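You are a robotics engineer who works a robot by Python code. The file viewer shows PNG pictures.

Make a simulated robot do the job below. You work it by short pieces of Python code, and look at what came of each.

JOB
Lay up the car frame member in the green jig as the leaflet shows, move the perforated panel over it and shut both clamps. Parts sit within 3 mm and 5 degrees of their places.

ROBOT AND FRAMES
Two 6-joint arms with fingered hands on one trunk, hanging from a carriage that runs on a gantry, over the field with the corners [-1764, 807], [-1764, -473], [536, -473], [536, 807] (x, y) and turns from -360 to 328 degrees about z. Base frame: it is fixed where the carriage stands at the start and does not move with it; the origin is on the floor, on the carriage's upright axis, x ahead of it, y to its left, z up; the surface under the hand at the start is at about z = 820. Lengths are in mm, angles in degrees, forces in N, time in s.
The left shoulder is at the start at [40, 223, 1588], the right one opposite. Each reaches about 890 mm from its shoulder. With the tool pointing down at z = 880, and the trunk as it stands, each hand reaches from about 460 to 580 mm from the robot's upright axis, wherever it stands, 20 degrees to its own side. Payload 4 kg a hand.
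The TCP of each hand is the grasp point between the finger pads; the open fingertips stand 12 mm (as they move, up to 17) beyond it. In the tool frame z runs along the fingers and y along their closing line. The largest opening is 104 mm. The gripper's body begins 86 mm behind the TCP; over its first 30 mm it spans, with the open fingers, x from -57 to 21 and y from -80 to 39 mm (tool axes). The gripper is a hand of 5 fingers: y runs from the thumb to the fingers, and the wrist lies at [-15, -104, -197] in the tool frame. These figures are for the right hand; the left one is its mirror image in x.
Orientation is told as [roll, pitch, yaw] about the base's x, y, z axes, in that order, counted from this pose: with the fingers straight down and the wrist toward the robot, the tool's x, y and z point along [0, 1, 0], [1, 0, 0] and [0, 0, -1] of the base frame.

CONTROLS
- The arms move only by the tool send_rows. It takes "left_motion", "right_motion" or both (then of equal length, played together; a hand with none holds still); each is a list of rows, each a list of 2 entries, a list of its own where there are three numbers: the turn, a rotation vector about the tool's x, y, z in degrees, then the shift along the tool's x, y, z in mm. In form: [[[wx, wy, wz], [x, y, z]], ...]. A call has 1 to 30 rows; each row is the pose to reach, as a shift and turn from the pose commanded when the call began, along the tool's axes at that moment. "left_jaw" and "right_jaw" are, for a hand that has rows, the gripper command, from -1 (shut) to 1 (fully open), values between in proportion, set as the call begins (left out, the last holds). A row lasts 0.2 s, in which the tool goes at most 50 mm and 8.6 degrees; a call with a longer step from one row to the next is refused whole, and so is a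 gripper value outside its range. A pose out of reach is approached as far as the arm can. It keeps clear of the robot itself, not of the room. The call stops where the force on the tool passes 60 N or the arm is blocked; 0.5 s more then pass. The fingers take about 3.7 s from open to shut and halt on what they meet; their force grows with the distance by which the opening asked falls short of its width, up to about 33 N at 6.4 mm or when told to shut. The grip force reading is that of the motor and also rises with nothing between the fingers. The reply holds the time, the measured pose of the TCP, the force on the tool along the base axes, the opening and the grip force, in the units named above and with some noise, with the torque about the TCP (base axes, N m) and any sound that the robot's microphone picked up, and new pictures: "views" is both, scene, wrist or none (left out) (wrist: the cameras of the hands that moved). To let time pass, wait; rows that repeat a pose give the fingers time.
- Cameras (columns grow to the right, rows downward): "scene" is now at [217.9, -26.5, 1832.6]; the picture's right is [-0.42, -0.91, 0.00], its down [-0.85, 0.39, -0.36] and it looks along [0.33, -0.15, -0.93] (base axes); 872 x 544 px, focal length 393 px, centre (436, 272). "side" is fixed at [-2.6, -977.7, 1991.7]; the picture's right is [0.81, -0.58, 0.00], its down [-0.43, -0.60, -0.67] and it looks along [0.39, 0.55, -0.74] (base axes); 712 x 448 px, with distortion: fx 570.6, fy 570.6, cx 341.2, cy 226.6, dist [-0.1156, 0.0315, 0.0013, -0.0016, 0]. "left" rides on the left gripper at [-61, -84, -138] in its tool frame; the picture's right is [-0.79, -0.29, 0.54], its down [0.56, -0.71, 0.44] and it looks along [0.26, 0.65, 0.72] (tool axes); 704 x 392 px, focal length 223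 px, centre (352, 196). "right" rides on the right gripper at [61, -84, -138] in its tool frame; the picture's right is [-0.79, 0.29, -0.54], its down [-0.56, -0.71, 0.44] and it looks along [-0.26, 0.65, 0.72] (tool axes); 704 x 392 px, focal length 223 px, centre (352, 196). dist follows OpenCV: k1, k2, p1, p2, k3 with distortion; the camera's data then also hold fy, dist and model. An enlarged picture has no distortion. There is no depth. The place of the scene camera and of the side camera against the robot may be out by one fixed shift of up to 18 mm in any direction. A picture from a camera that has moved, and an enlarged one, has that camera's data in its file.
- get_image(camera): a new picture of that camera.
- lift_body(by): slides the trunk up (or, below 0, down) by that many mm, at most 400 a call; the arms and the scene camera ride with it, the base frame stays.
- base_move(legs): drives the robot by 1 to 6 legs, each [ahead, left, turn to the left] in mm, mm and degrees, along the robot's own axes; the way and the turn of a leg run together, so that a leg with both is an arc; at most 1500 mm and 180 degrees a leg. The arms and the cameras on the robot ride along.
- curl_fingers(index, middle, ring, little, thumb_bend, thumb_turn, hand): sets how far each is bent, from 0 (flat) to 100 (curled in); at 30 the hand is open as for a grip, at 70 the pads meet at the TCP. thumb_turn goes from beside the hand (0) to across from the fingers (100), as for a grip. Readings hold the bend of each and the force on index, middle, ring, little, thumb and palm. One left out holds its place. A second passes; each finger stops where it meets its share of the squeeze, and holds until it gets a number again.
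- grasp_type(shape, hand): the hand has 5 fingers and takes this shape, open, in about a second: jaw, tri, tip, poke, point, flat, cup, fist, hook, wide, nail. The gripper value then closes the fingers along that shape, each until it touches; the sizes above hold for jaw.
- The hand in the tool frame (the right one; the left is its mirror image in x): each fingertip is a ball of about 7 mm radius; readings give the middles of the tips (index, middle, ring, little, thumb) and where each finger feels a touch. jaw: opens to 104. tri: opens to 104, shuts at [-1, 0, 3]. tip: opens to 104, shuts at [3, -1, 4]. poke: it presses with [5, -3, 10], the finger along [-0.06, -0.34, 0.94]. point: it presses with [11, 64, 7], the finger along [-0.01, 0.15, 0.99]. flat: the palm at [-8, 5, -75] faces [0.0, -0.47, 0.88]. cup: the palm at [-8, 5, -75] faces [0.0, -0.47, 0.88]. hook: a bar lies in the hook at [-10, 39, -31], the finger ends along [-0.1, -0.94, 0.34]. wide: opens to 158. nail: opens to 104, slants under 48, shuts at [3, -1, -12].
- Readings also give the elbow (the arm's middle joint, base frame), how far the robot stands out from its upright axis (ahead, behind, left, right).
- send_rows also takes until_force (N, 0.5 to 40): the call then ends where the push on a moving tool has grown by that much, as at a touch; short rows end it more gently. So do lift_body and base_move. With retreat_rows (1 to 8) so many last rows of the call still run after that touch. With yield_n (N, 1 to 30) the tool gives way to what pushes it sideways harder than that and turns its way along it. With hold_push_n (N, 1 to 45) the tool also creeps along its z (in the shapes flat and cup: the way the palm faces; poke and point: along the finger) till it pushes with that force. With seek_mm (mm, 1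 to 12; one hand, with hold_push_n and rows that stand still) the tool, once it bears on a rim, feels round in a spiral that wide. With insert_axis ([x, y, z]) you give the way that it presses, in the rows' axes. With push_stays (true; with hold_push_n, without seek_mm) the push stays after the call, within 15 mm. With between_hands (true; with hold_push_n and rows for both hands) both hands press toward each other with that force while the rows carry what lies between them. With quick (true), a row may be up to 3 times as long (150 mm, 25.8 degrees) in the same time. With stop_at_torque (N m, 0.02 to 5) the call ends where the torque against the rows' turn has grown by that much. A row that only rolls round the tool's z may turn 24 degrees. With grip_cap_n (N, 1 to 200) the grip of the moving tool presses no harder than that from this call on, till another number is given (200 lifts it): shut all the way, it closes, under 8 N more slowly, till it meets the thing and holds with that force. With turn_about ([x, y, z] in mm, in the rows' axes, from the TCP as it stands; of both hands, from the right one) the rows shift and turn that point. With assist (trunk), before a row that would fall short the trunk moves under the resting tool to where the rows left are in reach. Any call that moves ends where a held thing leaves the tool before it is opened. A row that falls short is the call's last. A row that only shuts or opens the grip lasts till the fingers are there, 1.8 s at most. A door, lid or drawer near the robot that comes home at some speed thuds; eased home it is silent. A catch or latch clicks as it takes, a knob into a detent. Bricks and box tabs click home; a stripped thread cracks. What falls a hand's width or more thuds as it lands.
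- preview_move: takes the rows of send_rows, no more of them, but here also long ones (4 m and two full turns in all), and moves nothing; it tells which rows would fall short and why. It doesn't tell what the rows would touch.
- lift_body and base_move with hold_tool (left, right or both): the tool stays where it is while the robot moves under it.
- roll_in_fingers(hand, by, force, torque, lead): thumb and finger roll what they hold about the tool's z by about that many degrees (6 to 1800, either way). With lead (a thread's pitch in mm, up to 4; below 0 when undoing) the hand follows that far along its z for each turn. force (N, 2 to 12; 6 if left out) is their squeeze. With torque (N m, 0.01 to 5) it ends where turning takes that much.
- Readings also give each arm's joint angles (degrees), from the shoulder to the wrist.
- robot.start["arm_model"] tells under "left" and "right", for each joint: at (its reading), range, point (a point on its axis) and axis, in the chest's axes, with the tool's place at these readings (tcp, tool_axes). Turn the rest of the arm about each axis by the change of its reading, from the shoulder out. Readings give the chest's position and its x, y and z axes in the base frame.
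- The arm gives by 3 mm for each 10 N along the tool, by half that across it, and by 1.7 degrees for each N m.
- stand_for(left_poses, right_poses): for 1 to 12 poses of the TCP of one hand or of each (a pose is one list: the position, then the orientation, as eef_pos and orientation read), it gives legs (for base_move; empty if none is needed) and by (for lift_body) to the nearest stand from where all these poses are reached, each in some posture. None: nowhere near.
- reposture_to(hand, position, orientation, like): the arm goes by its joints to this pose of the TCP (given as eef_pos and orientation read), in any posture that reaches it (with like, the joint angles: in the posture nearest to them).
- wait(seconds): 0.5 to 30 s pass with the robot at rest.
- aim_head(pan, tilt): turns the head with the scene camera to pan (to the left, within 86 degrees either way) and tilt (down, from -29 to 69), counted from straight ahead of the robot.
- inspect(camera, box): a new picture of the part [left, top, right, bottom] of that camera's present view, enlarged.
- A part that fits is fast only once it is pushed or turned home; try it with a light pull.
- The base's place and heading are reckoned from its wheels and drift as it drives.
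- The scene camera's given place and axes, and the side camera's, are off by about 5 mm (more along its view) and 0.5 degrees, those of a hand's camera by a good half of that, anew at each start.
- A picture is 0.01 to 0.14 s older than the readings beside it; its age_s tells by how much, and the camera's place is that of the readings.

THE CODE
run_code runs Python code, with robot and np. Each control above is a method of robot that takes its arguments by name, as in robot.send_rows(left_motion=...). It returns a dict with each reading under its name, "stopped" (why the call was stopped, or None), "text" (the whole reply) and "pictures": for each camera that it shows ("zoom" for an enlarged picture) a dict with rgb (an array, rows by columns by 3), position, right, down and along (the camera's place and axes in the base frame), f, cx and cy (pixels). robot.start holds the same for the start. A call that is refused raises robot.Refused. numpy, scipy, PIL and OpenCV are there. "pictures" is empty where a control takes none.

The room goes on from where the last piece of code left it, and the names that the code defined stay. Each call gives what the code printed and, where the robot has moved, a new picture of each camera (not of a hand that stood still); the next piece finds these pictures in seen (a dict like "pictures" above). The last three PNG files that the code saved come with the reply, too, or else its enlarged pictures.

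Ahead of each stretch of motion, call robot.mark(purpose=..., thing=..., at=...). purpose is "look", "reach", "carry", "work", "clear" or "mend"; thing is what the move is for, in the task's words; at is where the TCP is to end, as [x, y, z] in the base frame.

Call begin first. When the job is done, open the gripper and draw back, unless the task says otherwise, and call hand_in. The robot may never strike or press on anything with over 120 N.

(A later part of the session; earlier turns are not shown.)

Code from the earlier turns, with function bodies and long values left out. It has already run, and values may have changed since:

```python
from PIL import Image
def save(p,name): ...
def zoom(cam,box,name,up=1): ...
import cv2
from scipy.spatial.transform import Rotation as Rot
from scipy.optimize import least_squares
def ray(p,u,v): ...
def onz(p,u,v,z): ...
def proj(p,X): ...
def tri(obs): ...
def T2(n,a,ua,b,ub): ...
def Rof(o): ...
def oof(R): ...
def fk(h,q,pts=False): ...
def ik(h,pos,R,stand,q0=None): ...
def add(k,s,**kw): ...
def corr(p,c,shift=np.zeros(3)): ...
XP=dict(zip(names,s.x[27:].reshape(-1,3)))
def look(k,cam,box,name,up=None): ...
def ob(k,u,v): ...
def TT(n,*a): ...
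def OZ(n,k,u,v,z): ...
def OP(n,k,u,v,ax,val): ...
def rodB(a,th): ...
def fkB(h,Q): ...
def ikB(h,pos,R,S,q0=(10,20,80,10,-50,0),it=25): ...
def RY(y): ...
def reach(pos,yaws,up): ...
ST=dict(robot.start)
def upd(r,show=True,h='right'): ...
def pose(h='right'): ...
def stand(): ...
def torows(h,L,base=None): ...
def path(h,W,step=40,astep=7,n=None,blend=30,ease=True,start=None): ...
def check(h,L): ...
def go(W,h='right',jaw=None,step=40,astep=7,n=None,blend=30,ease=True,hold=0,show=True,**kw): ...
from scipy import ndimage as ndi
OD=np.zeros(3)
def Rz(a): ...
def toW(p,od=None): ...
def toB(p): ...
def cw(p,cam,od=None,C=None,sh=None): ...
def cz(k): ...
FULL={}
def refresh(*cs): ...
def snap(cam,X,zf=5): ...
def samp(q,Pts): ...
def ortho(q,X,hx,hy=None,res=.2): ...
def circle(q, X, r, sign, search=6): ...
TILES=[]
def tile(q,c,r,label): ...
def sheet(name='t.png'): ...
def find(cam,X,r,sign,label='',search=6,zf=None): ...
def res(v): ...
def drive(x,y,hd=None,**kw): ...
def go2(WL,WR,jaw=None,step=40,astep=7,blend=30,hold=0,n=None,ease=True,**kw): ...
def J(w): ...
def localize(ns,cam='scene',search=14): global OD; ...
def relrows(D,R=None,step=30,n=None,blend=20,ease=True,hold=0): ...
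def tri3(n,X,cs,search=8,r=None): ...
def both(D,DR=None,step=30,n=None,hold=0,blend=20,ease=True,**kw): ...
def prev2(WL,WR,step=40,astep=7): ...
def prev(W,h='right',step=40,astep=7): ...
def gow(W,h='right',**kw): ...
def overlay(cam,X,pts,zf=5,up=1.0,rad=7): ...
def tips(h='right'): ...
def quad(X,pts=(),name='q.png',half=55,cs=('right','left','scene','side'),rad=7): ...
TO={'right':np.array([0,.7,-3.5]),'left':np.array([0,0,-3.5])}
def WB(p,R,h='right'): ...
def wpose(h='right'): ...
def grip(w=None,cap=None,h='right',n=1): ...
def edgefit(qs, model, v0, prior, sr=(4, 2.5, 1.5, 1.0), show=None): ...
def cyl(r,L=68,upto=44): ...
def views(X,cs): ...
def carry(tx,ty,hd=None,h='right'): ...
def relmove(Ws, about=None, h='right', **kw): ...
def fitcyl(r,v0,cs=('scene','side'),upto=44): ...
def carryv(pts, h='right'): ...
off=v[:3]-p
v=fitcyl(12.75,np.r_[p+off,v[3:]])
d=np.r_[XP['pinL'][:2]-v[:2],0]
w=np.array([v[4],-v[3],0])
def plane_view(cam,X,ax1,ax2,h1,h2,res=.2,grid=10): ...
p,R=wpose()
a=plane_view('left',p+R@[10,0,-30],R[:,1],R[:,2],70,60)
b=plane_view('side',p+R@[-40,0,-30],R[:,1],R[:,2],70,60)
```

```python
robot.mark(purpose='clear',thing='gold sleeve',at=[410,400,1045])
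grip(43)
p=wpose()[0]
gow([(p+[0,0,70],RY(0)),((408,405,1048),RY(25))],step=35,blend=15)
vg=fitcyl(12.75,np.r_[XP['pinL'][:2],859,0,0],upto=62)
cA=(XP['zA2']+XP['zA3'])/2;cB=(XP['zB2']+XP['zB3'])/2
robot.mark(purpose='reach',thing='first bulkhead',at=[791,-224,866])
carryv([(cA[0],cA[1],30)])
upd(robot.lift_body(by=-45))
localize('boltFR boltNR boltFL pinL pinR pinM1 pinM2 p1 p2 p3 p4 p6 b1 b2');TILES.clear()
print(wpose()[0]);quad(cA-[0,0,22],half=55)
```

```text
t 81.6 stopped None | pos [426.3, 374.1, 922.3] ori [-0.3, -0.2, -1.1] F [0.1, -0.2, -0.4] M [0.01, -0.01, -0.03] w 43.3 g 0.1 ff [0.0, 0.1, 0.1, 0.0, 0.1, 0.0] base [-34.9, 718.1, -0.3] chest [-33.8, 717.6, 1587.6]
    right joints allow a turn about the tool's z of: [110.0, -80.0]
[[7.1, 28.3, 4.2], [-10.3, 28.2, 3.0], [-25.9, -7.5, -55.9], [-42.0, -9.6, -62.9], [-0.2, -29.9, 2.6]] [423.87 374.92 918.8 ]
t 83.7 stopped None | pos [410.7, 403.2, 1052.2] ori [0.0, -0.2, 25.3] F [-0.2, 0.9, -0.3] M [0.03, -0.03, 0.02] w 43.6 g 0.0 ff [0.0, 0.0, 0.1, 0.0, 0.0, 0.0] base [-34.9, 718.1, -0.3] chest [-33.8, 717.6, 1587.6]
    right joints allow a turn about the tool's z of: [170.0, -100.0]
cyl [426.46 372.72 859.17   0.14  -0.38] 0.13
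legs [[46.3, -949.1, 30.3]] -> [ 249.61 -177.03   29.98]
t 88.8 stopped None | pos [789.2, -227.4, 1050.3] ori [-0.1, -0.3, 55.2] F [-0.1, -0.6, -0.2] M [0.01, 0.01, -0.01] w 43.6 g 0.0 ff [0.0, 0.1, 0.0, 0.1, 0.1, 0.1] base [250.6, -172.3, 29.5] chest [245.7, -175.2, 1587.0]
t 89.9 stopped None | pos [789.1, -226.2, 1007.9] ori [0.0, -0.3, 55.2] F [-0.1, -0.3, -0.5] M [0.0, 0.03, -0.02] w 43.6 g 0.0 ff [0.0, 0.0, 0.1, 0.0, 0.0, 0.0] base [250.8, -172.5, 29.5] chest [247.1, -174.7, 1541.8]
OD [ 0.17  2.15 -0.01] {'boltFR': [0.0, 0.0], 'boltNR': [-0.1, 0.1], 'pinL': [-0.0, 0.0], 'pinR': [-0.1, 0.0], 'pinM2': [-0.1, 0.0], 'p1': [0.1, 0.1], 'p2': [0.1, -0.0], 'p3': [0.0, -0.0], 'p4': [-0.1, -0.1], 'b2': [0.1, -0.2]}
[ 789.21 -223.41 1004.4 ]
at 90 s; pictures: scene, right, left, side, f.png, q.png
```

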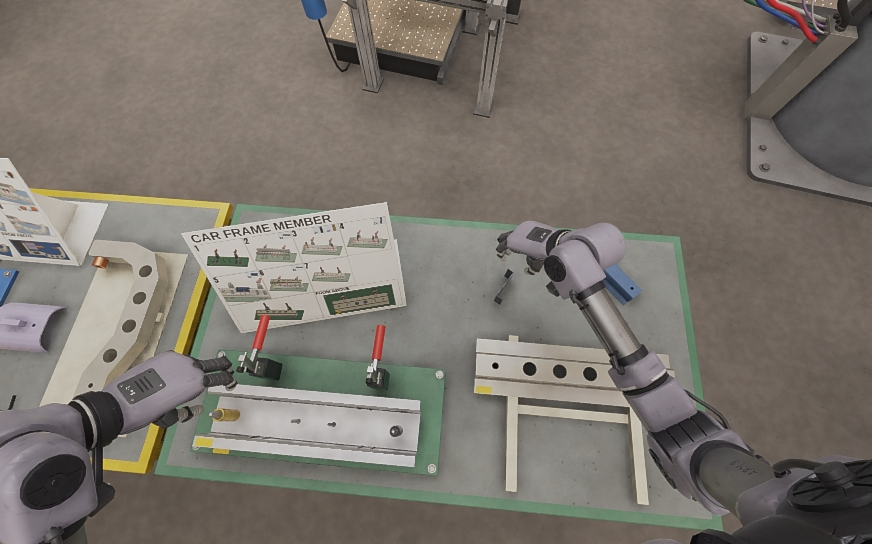

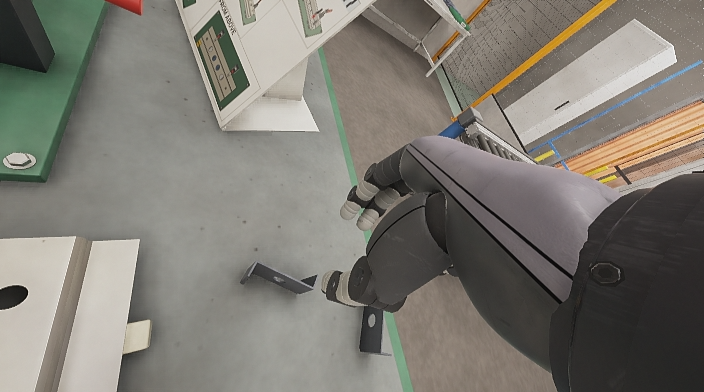

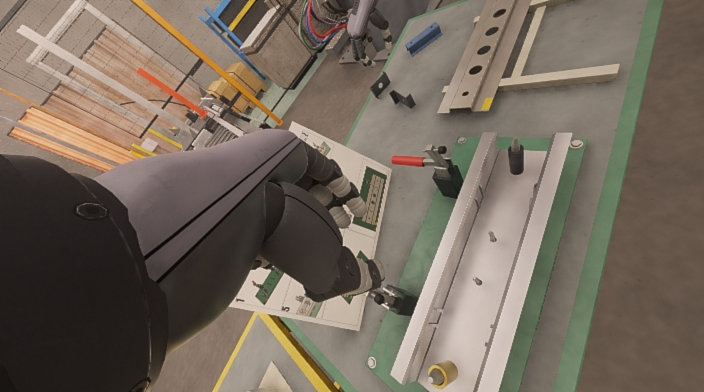

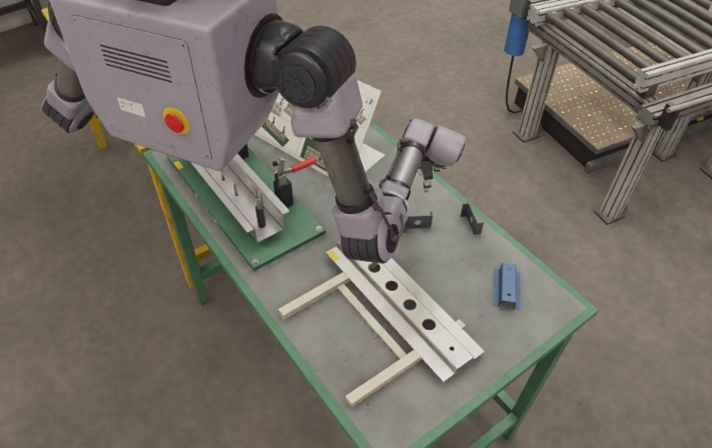

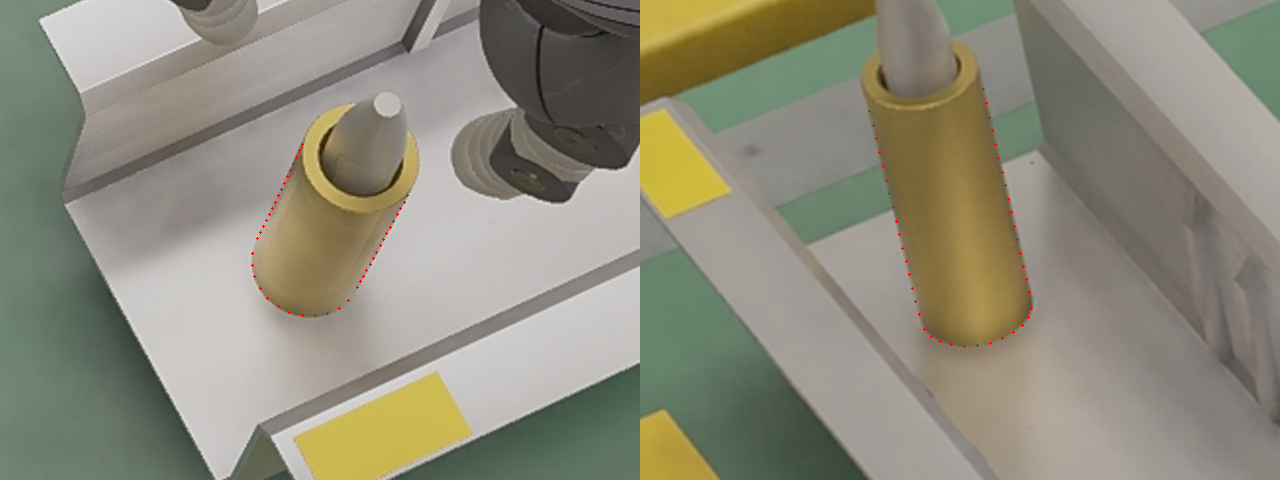

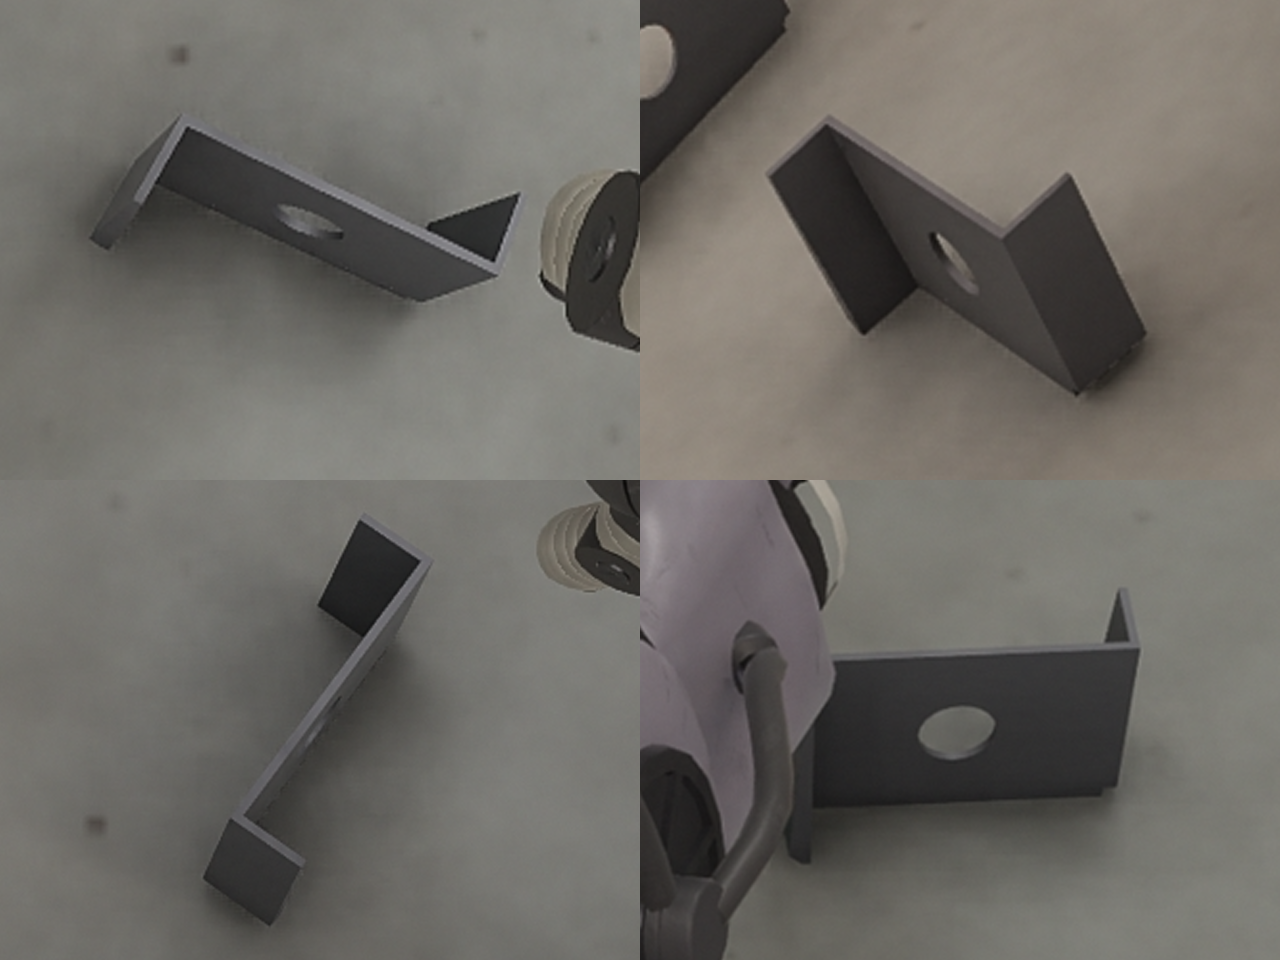

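```python
import itertools
def boxpts(boxes,sp=3.):
    Pm=[];Tm=[];Cn=[]
    for lo,hi in boxes:
        lo=np.array(lo,float);hi=np.array(hi,float);Cn.append(np.array(list(itertools.product(*zip(lo,hi)))))
        for ax in range(3):
            n=int(round((hi[ax]-lo[ax])/sp/3))*3
            if n<2: continue
            o=[k for k in range(3) if k!=ax]
            for a,b in itertools.product((lo[o[0]],hi[o[0]]),(lo[o[1]],hi[o[1]])):
                for t in np.linspace(.07,.93,n):
                    x=np.zeros(3);x[ax]=lo[ax]+t*(hi[ax]-lo[ax]);x[o[0]]=a;x[o[1]]=b;Pm.append(x);Tm.append(np.eye(3)[ax])
    return np.array(Pm),np.array(Tm),Cn
def Rv(v): return Rot.from_rotvec(np.radians([v[3],v[4],0])).as_matrix()@Rz(v[5])
def bulk(a=39.3,t=2.5,f=19.,H=47.5,c=3):
    return boxpts([((-a,-t/2,-H+c),(a,t/2,0)),((-a+3,-t/2,-H),(a-3,t/2,-H+c)),((a-t,-t/2,-H+c),(a,f,0)),((-a,-f,-H+c),(-a+t,t/2,0))])
def handmask(q,Pw):
    # True where a point lies behind the fingers, roughly
    p,R=wpose();T=np.array(ST['right_fingertips']);B=[]
    for i,chain in((0,[(0,0,0),(2,10,-13),(3,20,-35),(3,20,-80)]),(1,[(0,0,0),(0,13,-13),(0,27,-37),(0,22,-80)]),(4,[(0,0,0),(0,-9,-23),(0,-19,-54),(0,-20,-100)])):
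        for a,b in zip(chain[:-1],chain[1:]):
            for t in np.linspace(0,1,7): x=T[i]+np.array(a)*(1-t)+np.array(b)*t;B.append((p+R@x,10.5+(i==4)*(-x[2])/9))
    o=q['position'];D=Pw-o;L=np.linalg.norm(D,axis=1);D/=L[:,None];m=np.zeros(len(Pw),bool)
    for c,r in B: m|=np.linalg.norm(np.cross(D,c-o),axis=1)<r
    return m
def solid(geo,v0,hand=True,extra=None):
    cache={}
    def m(v,q):
        Pm,Tm,Cn=geo(v) if callable(geo) else geo
        if id(q) not in cache:
            M=Rv(v0);Pw=Pm@M.T+v0[:3];uv=proj(q,Pw);k=q['f']/np.linalg.norm(v0[:3]-q['position']);S=8/k;o=uv.min(0)-10*k
            mask=np.zeros((1800,1800),np.uint8)
            for c in Cn: cv2.fillConvexPoly(mask,cv2.convexHull(((proj(q,c@M.T+v0[:3])-o)*S).astype(np.int32)),1)
            dt=cv2.distanceTransform(mask,cv2.DIST_L2,3);ij=np.clip(((uv-o)*S).astype(int),0,1799);keep=dt[ij[:,1],ij[:,0]]<2.5
            if hand: keep&=~handmask(q,Pw)
            if extra: keep&=extra(q,Pw)
            cache[id(q)]=keep
        keep=cache[id(q)];M=Rv(v);return Pm[keep]@M.T+v[:3],Tm[keep]@M.T
    return m
v0=np.r_[cA,0,0,-33.1,39.3,19,47.5]
v,e=edgefit(views(cA-[0,0,22],['scene','side','right','left']),solid(lambda v:bulk(v[6],2.5,v[7],v[8]),v0,False),v0,np.array([3,3,3,1,1,3,1,1,1]),sr=(2.5,1.5,1),show=55);print(v,e)
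BK=bulk(v[6],2.5,v[7],v[8]);BH=v[8]
vA,e=edgefit(views(cA-[0,0,22],['scene','side']),solid(BK,v[:6],False),v[:6],np.array([3,3,3,1,1,3]),sr=(2,1.5,1));print(vA,e)
v0=np.r_[cB,0,0,64.5+vA[5]+33.1]
vB,e=edgefit(views(cB-[0,0,22],['right','side','left']),solid(BK,v0,False),v0,np.array([3,3,.5,.5,.5,3]),sr=(3,2,1.5,1));print(vB,e)
```

```text
Traceback (most recent call last):
  File "code39", line 42, in <module>
    v,e=edgefit(views(cA-[0,0,22],['scene','side','right','left']),solid(lambda v:bulk(v[6],2.5,v[7],v[8]),v0,False),v0,np.array([3,3,3,1,1,3,1,1,1]),sr=(2.5,1.5,1),show=55);print(v,e)
        ~~~~~~~^^^^^^^^^^^^^^^^^^^^^^^^^^^^^^^^^^^^^^^^^^^^^^^^^^^^^^^^^^^^^^^^^^^^^^^^^^^^^^^^^^^^^^^^^^^^^^^^^^^^^^^^^^^^^^^^^^^^^^^^^^^^^^^^^^^^^^^^^^^^^^^^^^^^^^^^^^^^^^
  File "code30", line 16, in edgefit
    s=least_squares(f,v,loss='cauchy',f_scale=max(.25,R_/4));v=s.x
  File "code30", line 15, in f
    def f(x): return np.concatenate([((proj(q,model(x,q)[0])-E)*nr).sum(1)/k*w for q,(E,nr,k,w,_) in zip(qs,M)]+[(x-v0)/prior*.3])
                                              ~~~~~^^^^^
  File "code39", line 39, in m
    keep=cache[id(q)];M=Rv(v);return Pm[keep]@M.T+v[:3],Tm[keep]@M.T
                                     ~~^^^^^^
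IndexError: boolean index did not match indexed array along axis 0; size of axis is 444 but size of corresponding boolean axis is 432
at 90 s; pictures: 441_zoom.png, 442_zoom.png, 443_zoom.png
```

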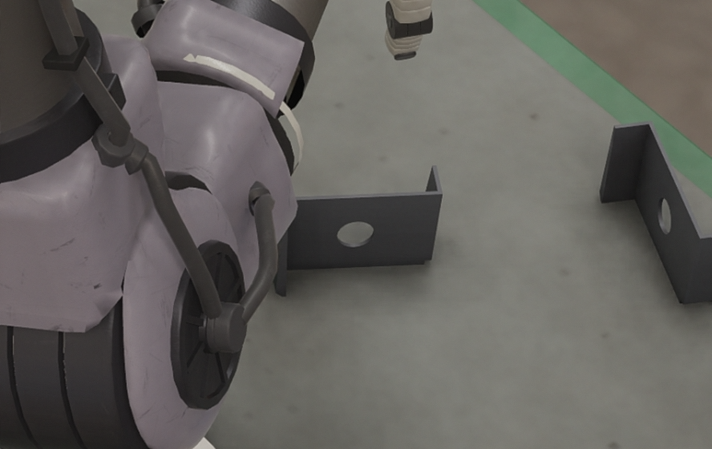

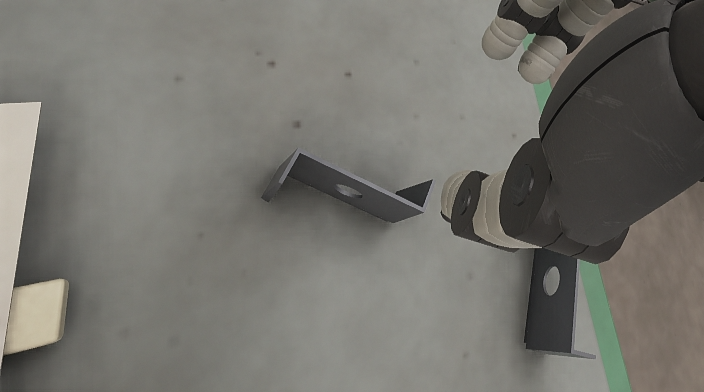

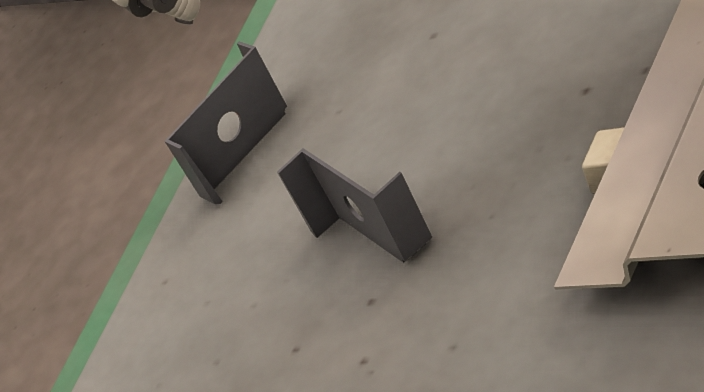

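```python
def boxpts(boxes):
    Pm=[];Tm=[];Cn=[]
    for lo,hi in boxes:
        lo=np.array(lo,float);hi=np.array(hi,float);Cn.append(np.array(list(itertools.product(*zip(lo,hi)))))
        for ax in range(3):
            L=hi[ax]-lo[ax];n=0 if L<8 else 7 if L<33 else 14 if L<60 else 22
            if n<2: continue
            o=[k for k in range(3) if k!=ax]
            for a,b in itertools.product((lo[o[0]],hi[o[0]]),(lo[o[1]],hi[o[1]])):
                x=np.zeros((n,3));x[:,ax]=lo[ax]+np.linspace(.07,.93,n)*L;x[:,o[0]]=a;x[:,o[1]]=b;Pm.append(x);Tm.append(np.tile(np.eye(3)[ax],(n,1)))
    return np.vstack(Pm),np.vstack(Tm),Cn
v0=np.r_[cA,0,0,-32,39.3,19,47.5]
v,e=edgefit(views(cA-[0,0,22],['scene','side','right','left']),solid(lambda v:bulk(v[6],2.5,v[7],v[8]),v0,False),v0,np.array([3,3,3,1,1,3,1,1,1]),sr=(2.5,1.5,1),show=55);print(v,e)
v,e=edgefit(views(cA-[0,0,22],['scene','side']),solid(lambda v:bulk(v[6],2.5,v[7],v[8]),v0,False),v0,np.array([3,3,3,.3,.3,3,1,1,1]),sr=(2.5,1.5,1));print(v,e)
BK=bulk(v[6],2.5,v[7],v[8]);BH=v[8];vA=v[:6]
v0=np.r_[cB,0,0,64.5+vA[5]+33.1]
vB,e=edgefit(views(cB-[0,0,22],['right','side','left']),solid(BK,v0,False),v0,np.array([3,3,.5,.5,.5,3]),sr=(3,2,1.5,1));print(vB,e,cB)
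```

```text
[ 791.18 -223.72  864.5     0.24   -0.15  -32.23   39.09   17.83   47.67] 0.09266661659338617
Traceback (most recent call last):
  File "code40", line 15, in <module>
    v,e=edgefit(views(cA-[0,0,22],['scene','side']),solid(lambda v:bulk(v[6],2.5,v[7],v[8]),v0,False),v0,np.array([3,3,3,.3,.3,3,1,1,1]),sr=(2.5,1.5,1));print(v,e)
        ~~~~~~~^^^^^^^^^^^^^^^^^^^^^^^^^^^^^^^^^^^^^^^^^^^^^^^^^^^^^^^^^^^^^^^^^^^^^^^^^^^^^^^^^^^^^^^^^^^^^^^^^^^^^^^^^^^^^^^^^^^^^^^^^^^^^^^^^^^^^^^^^
  File "code30", line 16, in edgefit
    s=least_squares(f,v,loss='cauchy',f_scale=max(.25,R_/4));v=s.x
  File "code30", line 15, in f
    def f(x): return np.concatenate([((proj(q,model(x,q)[0])-E)*nr).sum(1)/k*w for q,(E,nr,k,w,_) in zip(qs,M)]+[(x-v0)/prior*.3])
                                              ~~~~~^^^^^
  File "code39", line 39, in m
    keep=cache[id(q)];M=Rv(v);return Pm[keep]@M.T+v[:3],Tm[keep]@M.T
                                     ~~^^^^^^
IndexError: boolean index did not match indexed array along axis 0; size of axis is 344 but size of corresponding boolean axis is 400
at 90 s; pictures: f.png
```

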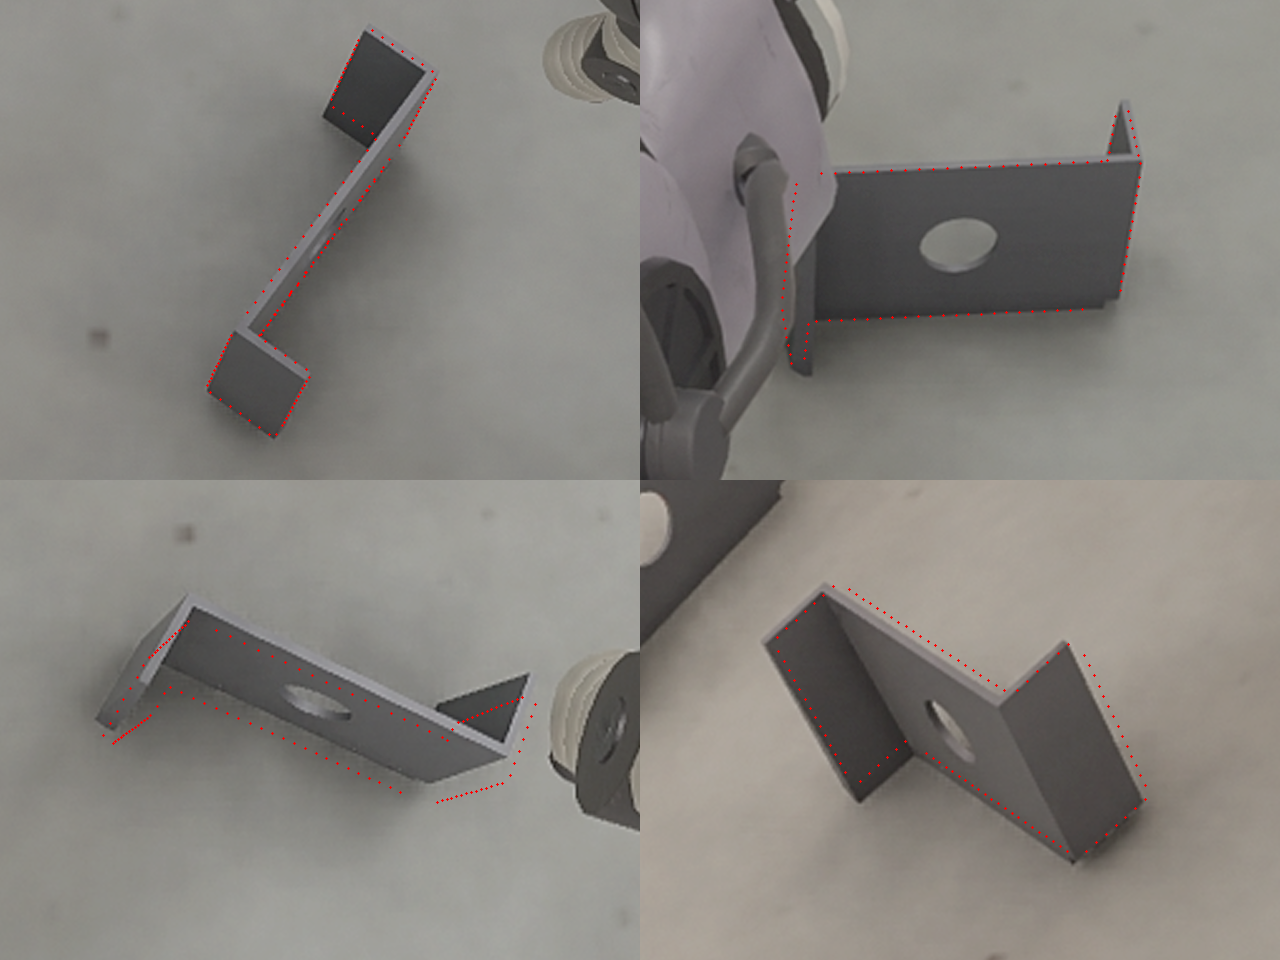

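```python
def bulkgeo(a=39.2,t=2.5,f=18.7,H=48,c=2.7):
    return [((-a,-t/2,-H+c),(a,t/2,0)),((-a+3.5,-t/2,-H),(a-3.5,t/2,-H+c)),((a-t,-t/2,-H+c),(a,f,0)),((-a,-f,-H+c),(-a+t,t/2,0))]
BP,BT,BC=boxpts(bulkgeo());kp=~((np.abs(BP[:,2]+45.3)<.1));BP,BT=BP[kp],BT[kp]
def bulkedges(q,v,hand,extra):
    M=Rv(v);Pw=BP@M.T+v[:3];uv=proj(q,Pw);k=q['f']/((v[:3]-q['position'])@q['along']);S=8/k;o=uv.min(0)-10*k
    mask=np.zeros((2000,2000),np.uint8);hull=lambda c:cv2.convexHull(((proj(q,c@M.T+v[:3])-o)*S).astype(np.int32))
    for c in BC: cv2.fillConvexPoly(mask,hull(c),1)
    for c in BC:
        if c[:,2].max()==0: cv2.fillConvexPoly(mask,hull(c[c[:,2]==0]),0)
    t=proj(q,Pw+.1*BT@M.T)-uv;t/=np.linalg.norm(t,axis=1,keepdims=True);nr=np.c_[-t[:,1],t[:,0]]
    def at(d): ij=np.clip(((uv-o)*S+nr*d).astype(int),0,1999);return mask[ij[:,1],ij[:,0]].astype(int)
    sg=at(-3)-at(3);keep=(sg!=0)&(at(-10)-at(10)==sg)
    if hand: keep&=~handmask(q,Pw)
    if extra: keep&=extra(q,Pw)
    H_,W_=np.asarray(q['rgb']).shape[:2];keep&=(uv[:,0]>3)&(uv[:,0]<W_-3)&(uv[:,1]>3)&(uv[:,1]<H_-3)
    return BP[keep],(nr*sg[:,None])[keep],k
def fitbulk(v0,cs=('scene','side','right','left'),hand=True,prior=(4,4,4,5,5,5),sr=(4,3,2,1.5,1,1),extra=None,half=55,qs=None):
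    v0=np.array(v0,float);qs=qs or views(v0[:3]-[0,0,22],cs);n=len(qs);x=np.r_[v0,np.zeros(2*n)]
    ps=np.repeat([{'scene':.1,'side':.1,'right':3,'left':3}[c] for c in cs],2)
    for R_ in sr:
        Ms=[]
        for i,q in enumerate(qs):
            Pl,nr,k=bulkedges(q,x,hand,extra);uv=proj(q,Pl@Rv(x).T+x[:3])+x[6+2*i:8+2*i]*k;ss=np.linspace(-R_,R_,41)
            if len(Pl)==0: Ms.append((Pl,uv,nr,k,np.zeros(0)));continue
            S=uv[:,None]+nr[:,None]*ss[None,:,None]*k-.5
            I=cv2.remap(np.log(np.asarray(q['rgb']).astype(np.float32).mean(2)+10),S[...,0].astype(np.float32),S[...,1].astype(np.float32),cv2.INTER_LINEAR,borderMode=cv2.BORDER_REPLICATE)
            g=ndi.gaussian_filter1d(I,.25/(ss[1]-ss[0]),axis=1,order=1,mode='nearest')/(ss[1]-ss[0]);j=(g*(1-.5*(ss/R_)**2)).argmax(1)
            Ms.append((Pl,uv+nr*ss[j][:,None]*k,nr,k,np.clip(g[np.arange(len(j)),j]/.2,0,1)*(j>0)*(j<40)))
        def f(y): return np.concatenate([((proj(q,Pl@Rv(y).T+y[:3])+y[6+2*i:8+2*i]*k-E)*nr).sum(1)/k*w for i,(q,(Pl,E,nr,k,w)) in enumerate(zip(qs,Ms))])
        for it in range(4):
            wt=1/np.sqrt(1+(f(x)/max(.3,R_/3))**2)
            x=least_squares(lambda y:np.r_[f(y)*wt,(y[:6]-v0)/np.array(prior)*.5,y[6:]/ps*1.5],x).x
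    T=[];global QT;QT=[]
    for i,(q,(Pl,E,nr,k,w)) in enumerate(zip(qs,Ms)):
        u,w=proj(q,x[:3]-[0,0,22]);s=240/(half*k);A=np.array([[s,0,320-s*u],[0,s,240-s*w]]);QT.append((q,A))
        im=(255*(cv2.warpAffine(np.asarray(q['rgb']).astype(np.uint8),A,(640,480),flags=cv2.INTER_CUBIC)/255.)**.8).astype(np.uint8)
        for a,b in (proj(q,Pl@Rv(x).T+x[:3])+x[6+2*i:8+2*i]*k-.5-[u,w])*s+[320,240]: cv2.circle(im,(int(round(a)),int(round(b))),1,(255,0,0),-1)
        T.append(im)
    while len(T)%2: T.append(np.zeros_like(T[0]))
    Image.fromarray(np.vstack([np.hstack(T[i:i+2]) for i in range(0,len(T),2)])).save('f.png')
    print('bulk',x[:6],'shifts',x[6:],'res %.2f'%np.median(np.abs(f(x))));return x[:6]
vB=fitbulk(np.r_[cB,0,0,65.3],('side','right','left'),False,(3,3,.1,.2,.2,3))
vA=fitbulk(np.r_[cA,0,0,-32.2],hand=False,prior=(3,3,1,1,1,3));print(cA,cB)
yA=vA[5]+90
if np.linalg.norm(vA[:3]-cA)<2.5:
    gow([(np.r_[vA[:2],882]+RY(yA)[:,0]*1,RY(yA))],step=30,jaw=J(22))
    refresh();print(wpose()[0],ST['right_fingertips']);quad(vA[:3],tips()[[0,1,4]],half=50)
```

```text
bulk [ 921.42 -302.56  866.73    0.24    0.61   63.85] shifts [-0.    0.   -1.92  0.24 -1.75  1.59] res 0.15
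bulk [ 791.13 -223.46  866.74   -0.5     0.09  -32.66] shifts [ 0.01 -0.   -0.01  0.    2.68 -2.89 -1.94  1.45] res 0.15
[ 791.03 -224.05  866.73] [ 920.19 -303.43  866.75]
t 91.6 stopped None | pos [790.2, -225.3, 884.8] ori [0.2, -0.1, 57.4] F [0.1, -0.1, -0.2] M [0.03, -0.01, 0.0] w 23.4 g 0.0 ff [0.0, 0.1, 0.1, 0.1, 0.1, 0.0] base [250.8, -172.5, 29.5] chest [247.0, -174.7, 1541.7]
    right joints allow a turn about the tool's z of: [160.0, -70.0]
[ 790.31 -222.51  881.3 ] [[7.5, 19.0, 3.7], [-10.2, 18.0, 3.0], [-25.9, -7.5, -55.9], [-42.0, -9.6, -62.7], [0.2, -14.9, 2.8]]
at 92 s; pictures: scene, right, side, f.png, q.png
```

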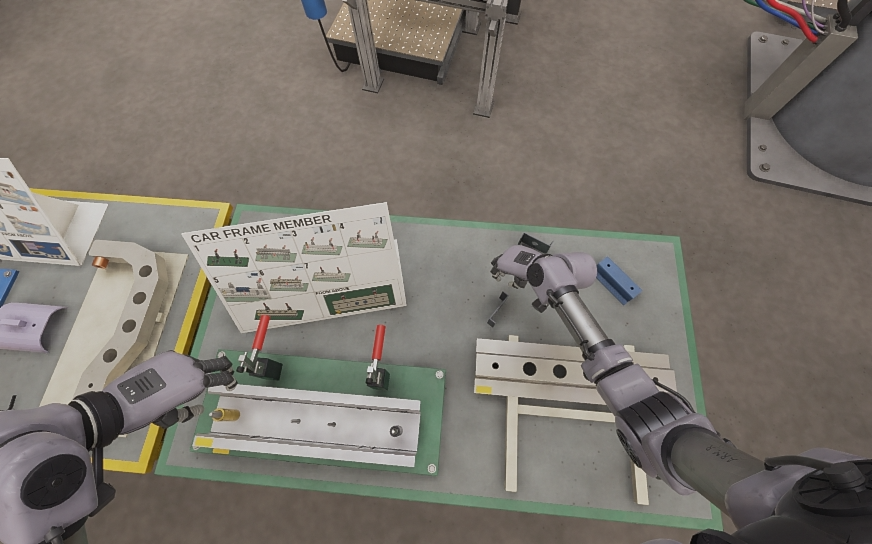

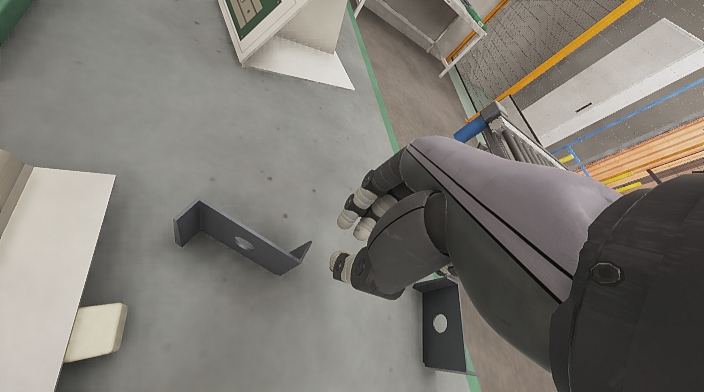

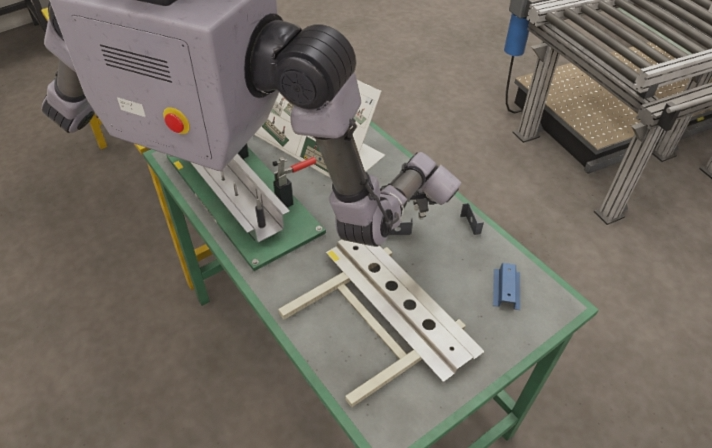

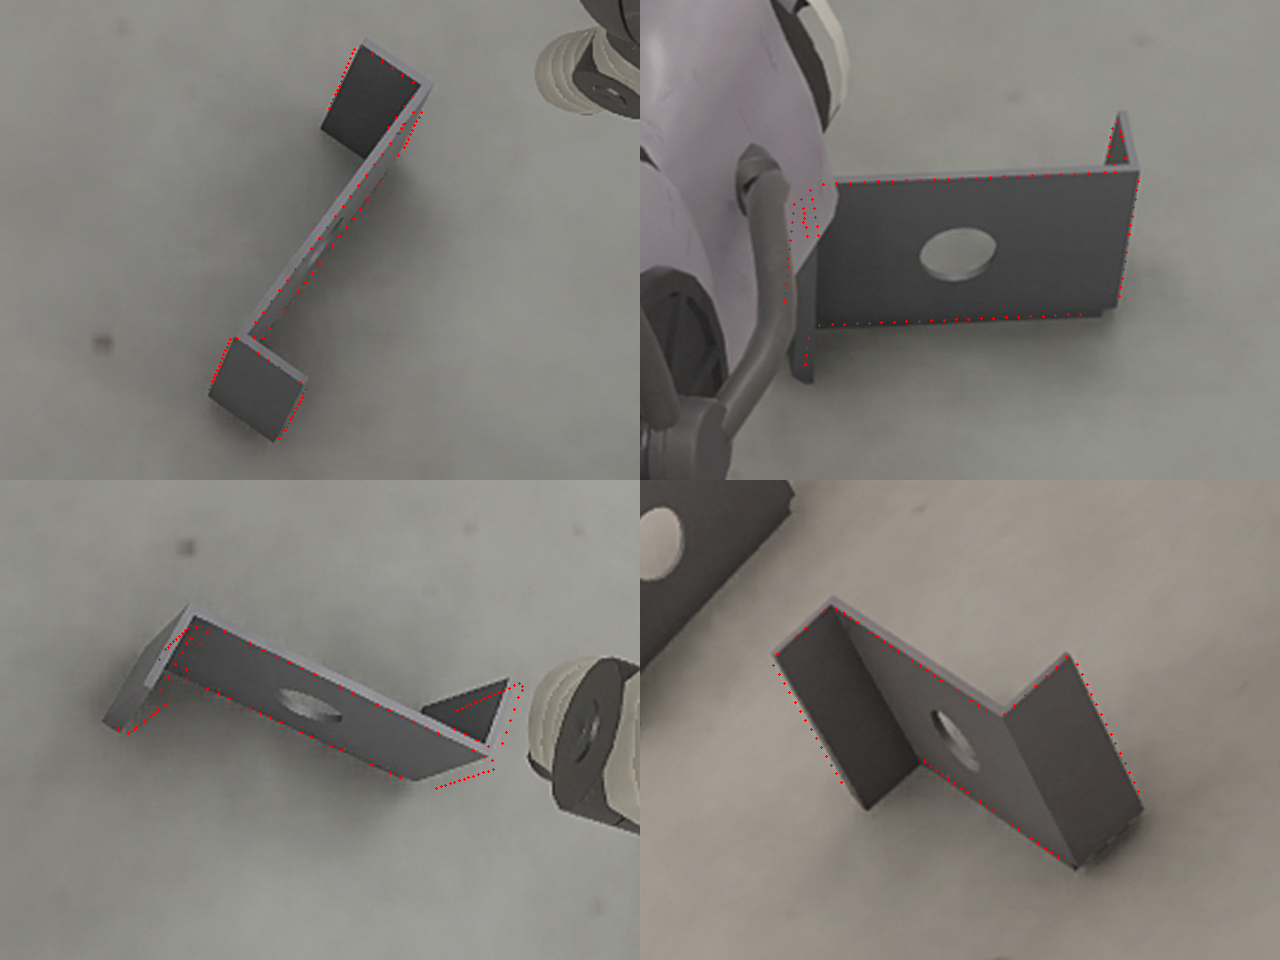

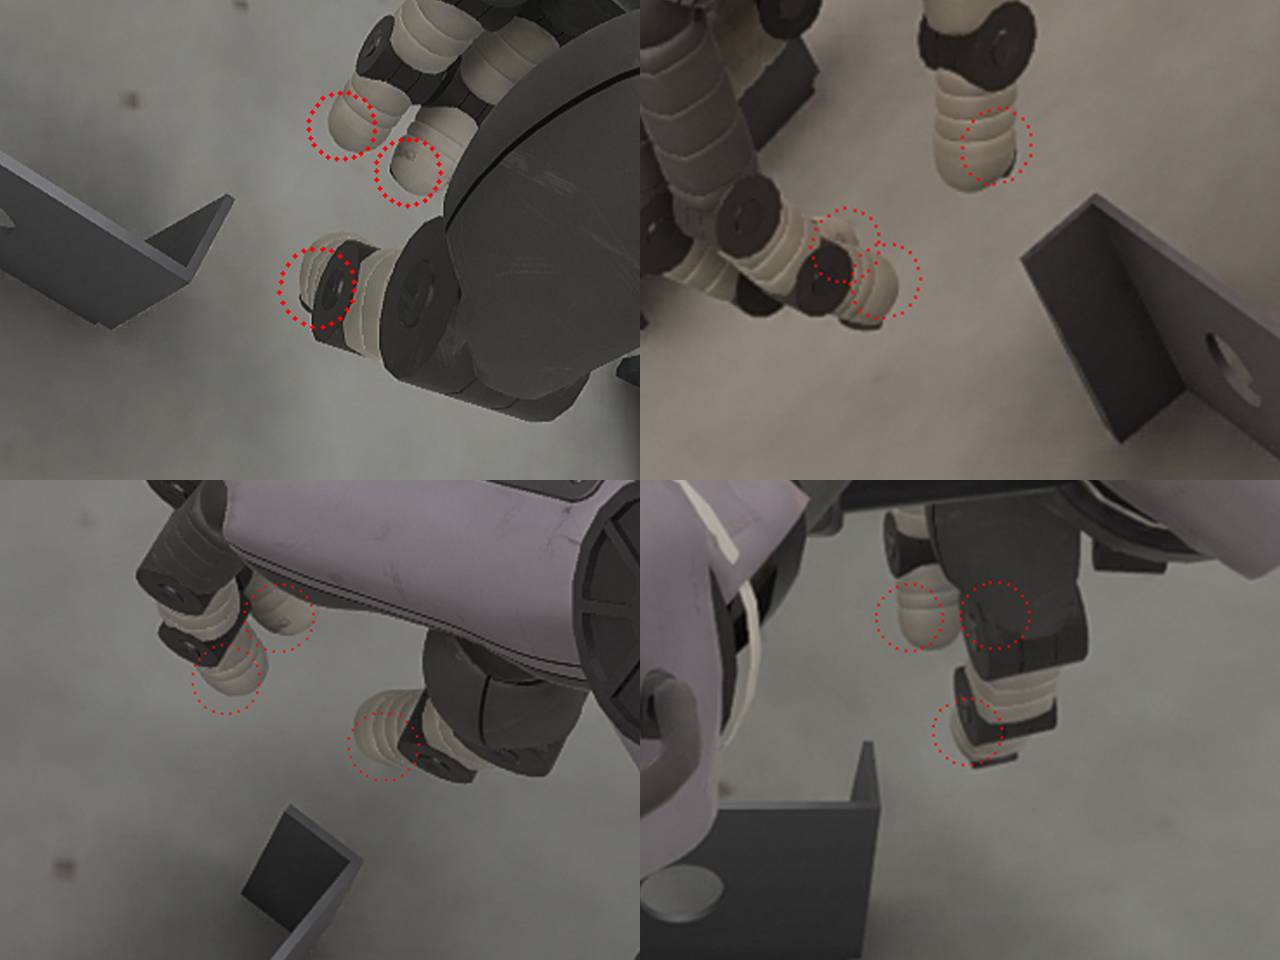

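```python
localize('boltFR boltNR boltFL pinL pinR pinM1 pinM2 p1 p2 p3 p4 p6 b1 b2');TILES.clear()
s=cw(FULL['scene'],'scene');g=onz(s,497,310,850);print(g)
def quad(X,pts=(),name='q.png',half=55,cs=('right','left','scene','side'),rad=7):
    global QT;T=[];QT=[]
    for c in cs:
        r=overlay(c,X,pts,2.2 if np.linalg.norm(np.array(X)-FULL[c]['position'])<330 else 5.8,rad=rad)
        if not isinstance(r,tuple): T.append(np.zeros((480,640,3),np.uint8));QT.append(None);continue
        im,q=r;u,v=proj(q,X);s=half*q['f']/((np.array(X)-q['position'])@q['along'])
        k=240/s;M=np.array([[k,0,320-k*u],[0,k,240-k*v]]);T.append(cv2.warpAffine(im,M,(640,480),flags=cv2.INTER_CUBIC));QT.append((q,M))
    Image.fromarray(np.vstack([np.hstack(T[:2]),np.hstack(T[2:])])).save(name)
def qo(u,v):
    q,M=QT[int(u//640)+2*int(v//480)];return q,(u%640-M[0,2])/M[0,0]+.5,(v%480-M[1,2])/M[1,1]+.5
quad(g,half=60)
```

```text
OD [ 0.19  2.1  -0.01] {'boltFR': [-0.0, -0.0], 'boltNR': [-0.0, 0.1], 'pinL': [-0.0, -0.0], 'pinR': [-0.0, 0.0], 'p1': [0.0, 0.1], 'p2': [-0.0, 0.0], 'p3': [0.0, -0.0], 'b1': [0.1, -0.1], 'b2': [0.0, -0.1]}
[ 725.83 -207.12  850.  ]
at 92 s; pictures: q.png
```

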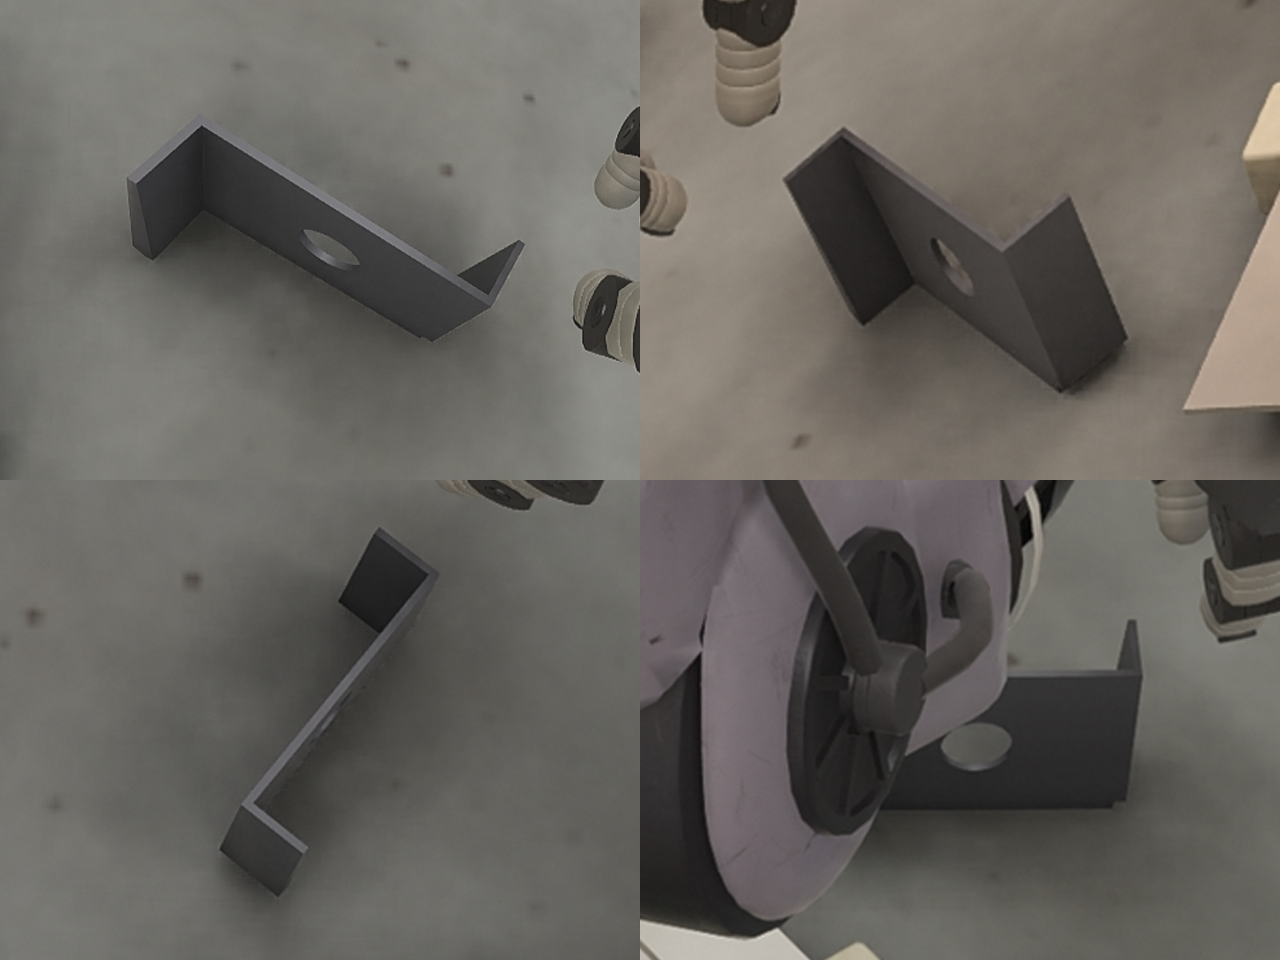

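```python
a=onz(*qo(439,574),866.7);b=onz(*qo(242,801),866.7);c=onz(*qo(380,528),866.7);d=onz(*qo(303,855),866.7);print(a,b,c,d,np.linalg.norm(a-b),np.linalg.norm(a-c),np.linalg.norm(b-d))
v0=np.r_[(a+b)/2,0,0,np.degrees(np.arctan2(*(a-b)[[1,0]]))+1.8];print(v0)
BP,BT,BC=boxpts(bulkgeo(f=17.7));kp=~((np.abs(BP[:,2]+45.3)<.1));BP,BT=BP[kp],BT[kp]
vA=fitbulk(v0,hand=False,prior=(2,2,.3,.3,.3,2),sr=(3,3,2,1.5,1))
TO['right']=np.array([2.2,-.3,-3.5]);yA=vA[5]+90
robot.mark(purpose='reach',thing='first bulkhead',at=[float(vA[0]),float(vA[1]),865])
p=wpose()[0];t=np.r_[vA[:2],882]+RY(yA)[:,0]*1
gow([(p*.8+t*.2+[0,0,7],RY(yA)),(p*.2+t*.8+[0,0,6],RY(yA)),(t,RY(yA))],step=20,blend=8)
refresh();print(wpose()[0],t,ST['right_fingertips']);quad(vA[:3],tips()[[0,1,4]],half=50)
```

```text
[ 761.   -233.42  866.7 ] [ 698.77 -187.01  866.7 ] [ 771.77 -218.45  866.7 ] [ 686.65 -202.29  866.7 ] 77.63417290203425 18.437436621128843 19.50020289613091
[ 729.88 -210.21  866.7     0.      0.    -34.91]
bulk [ 729.58 -209.95  866.67   -0.42   -0.01  -34.94] shifts [ 0.   -0.   -0.    0.01  0.53 -3.06 -1.81  1.33] res 0.11
t 93.2 stopped None | pos [725.5, -210.5, 884.7] ori [-0.2, 0.3, 54.8] F [0.0, 0.3, -0.7] M [-0.02, -0.05, 0.0] w 22.6 g 0.1 ff [0.0, 0.0, 0.1, 0.0, 0.0, 0.0] base [250.8, -172.5, 29.5] chest [247.0, -174.7, 1541.7]
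    right joints allow a turn about the tool's z of: [110.0, -140.0]
[ 727.83 -208.74  881.2 ] [ 728.76 -209.38  882.  ] [[6.2, 18.6, 4.1], [-10.1, 17.7, 3.8], [-26.3, -6.9, -54.6], [-42.2, -9.5, -62.2], [0.6, -19.2, 3.3]]
at 93 s; pictures: scene, right, side, f.png, q.png
```

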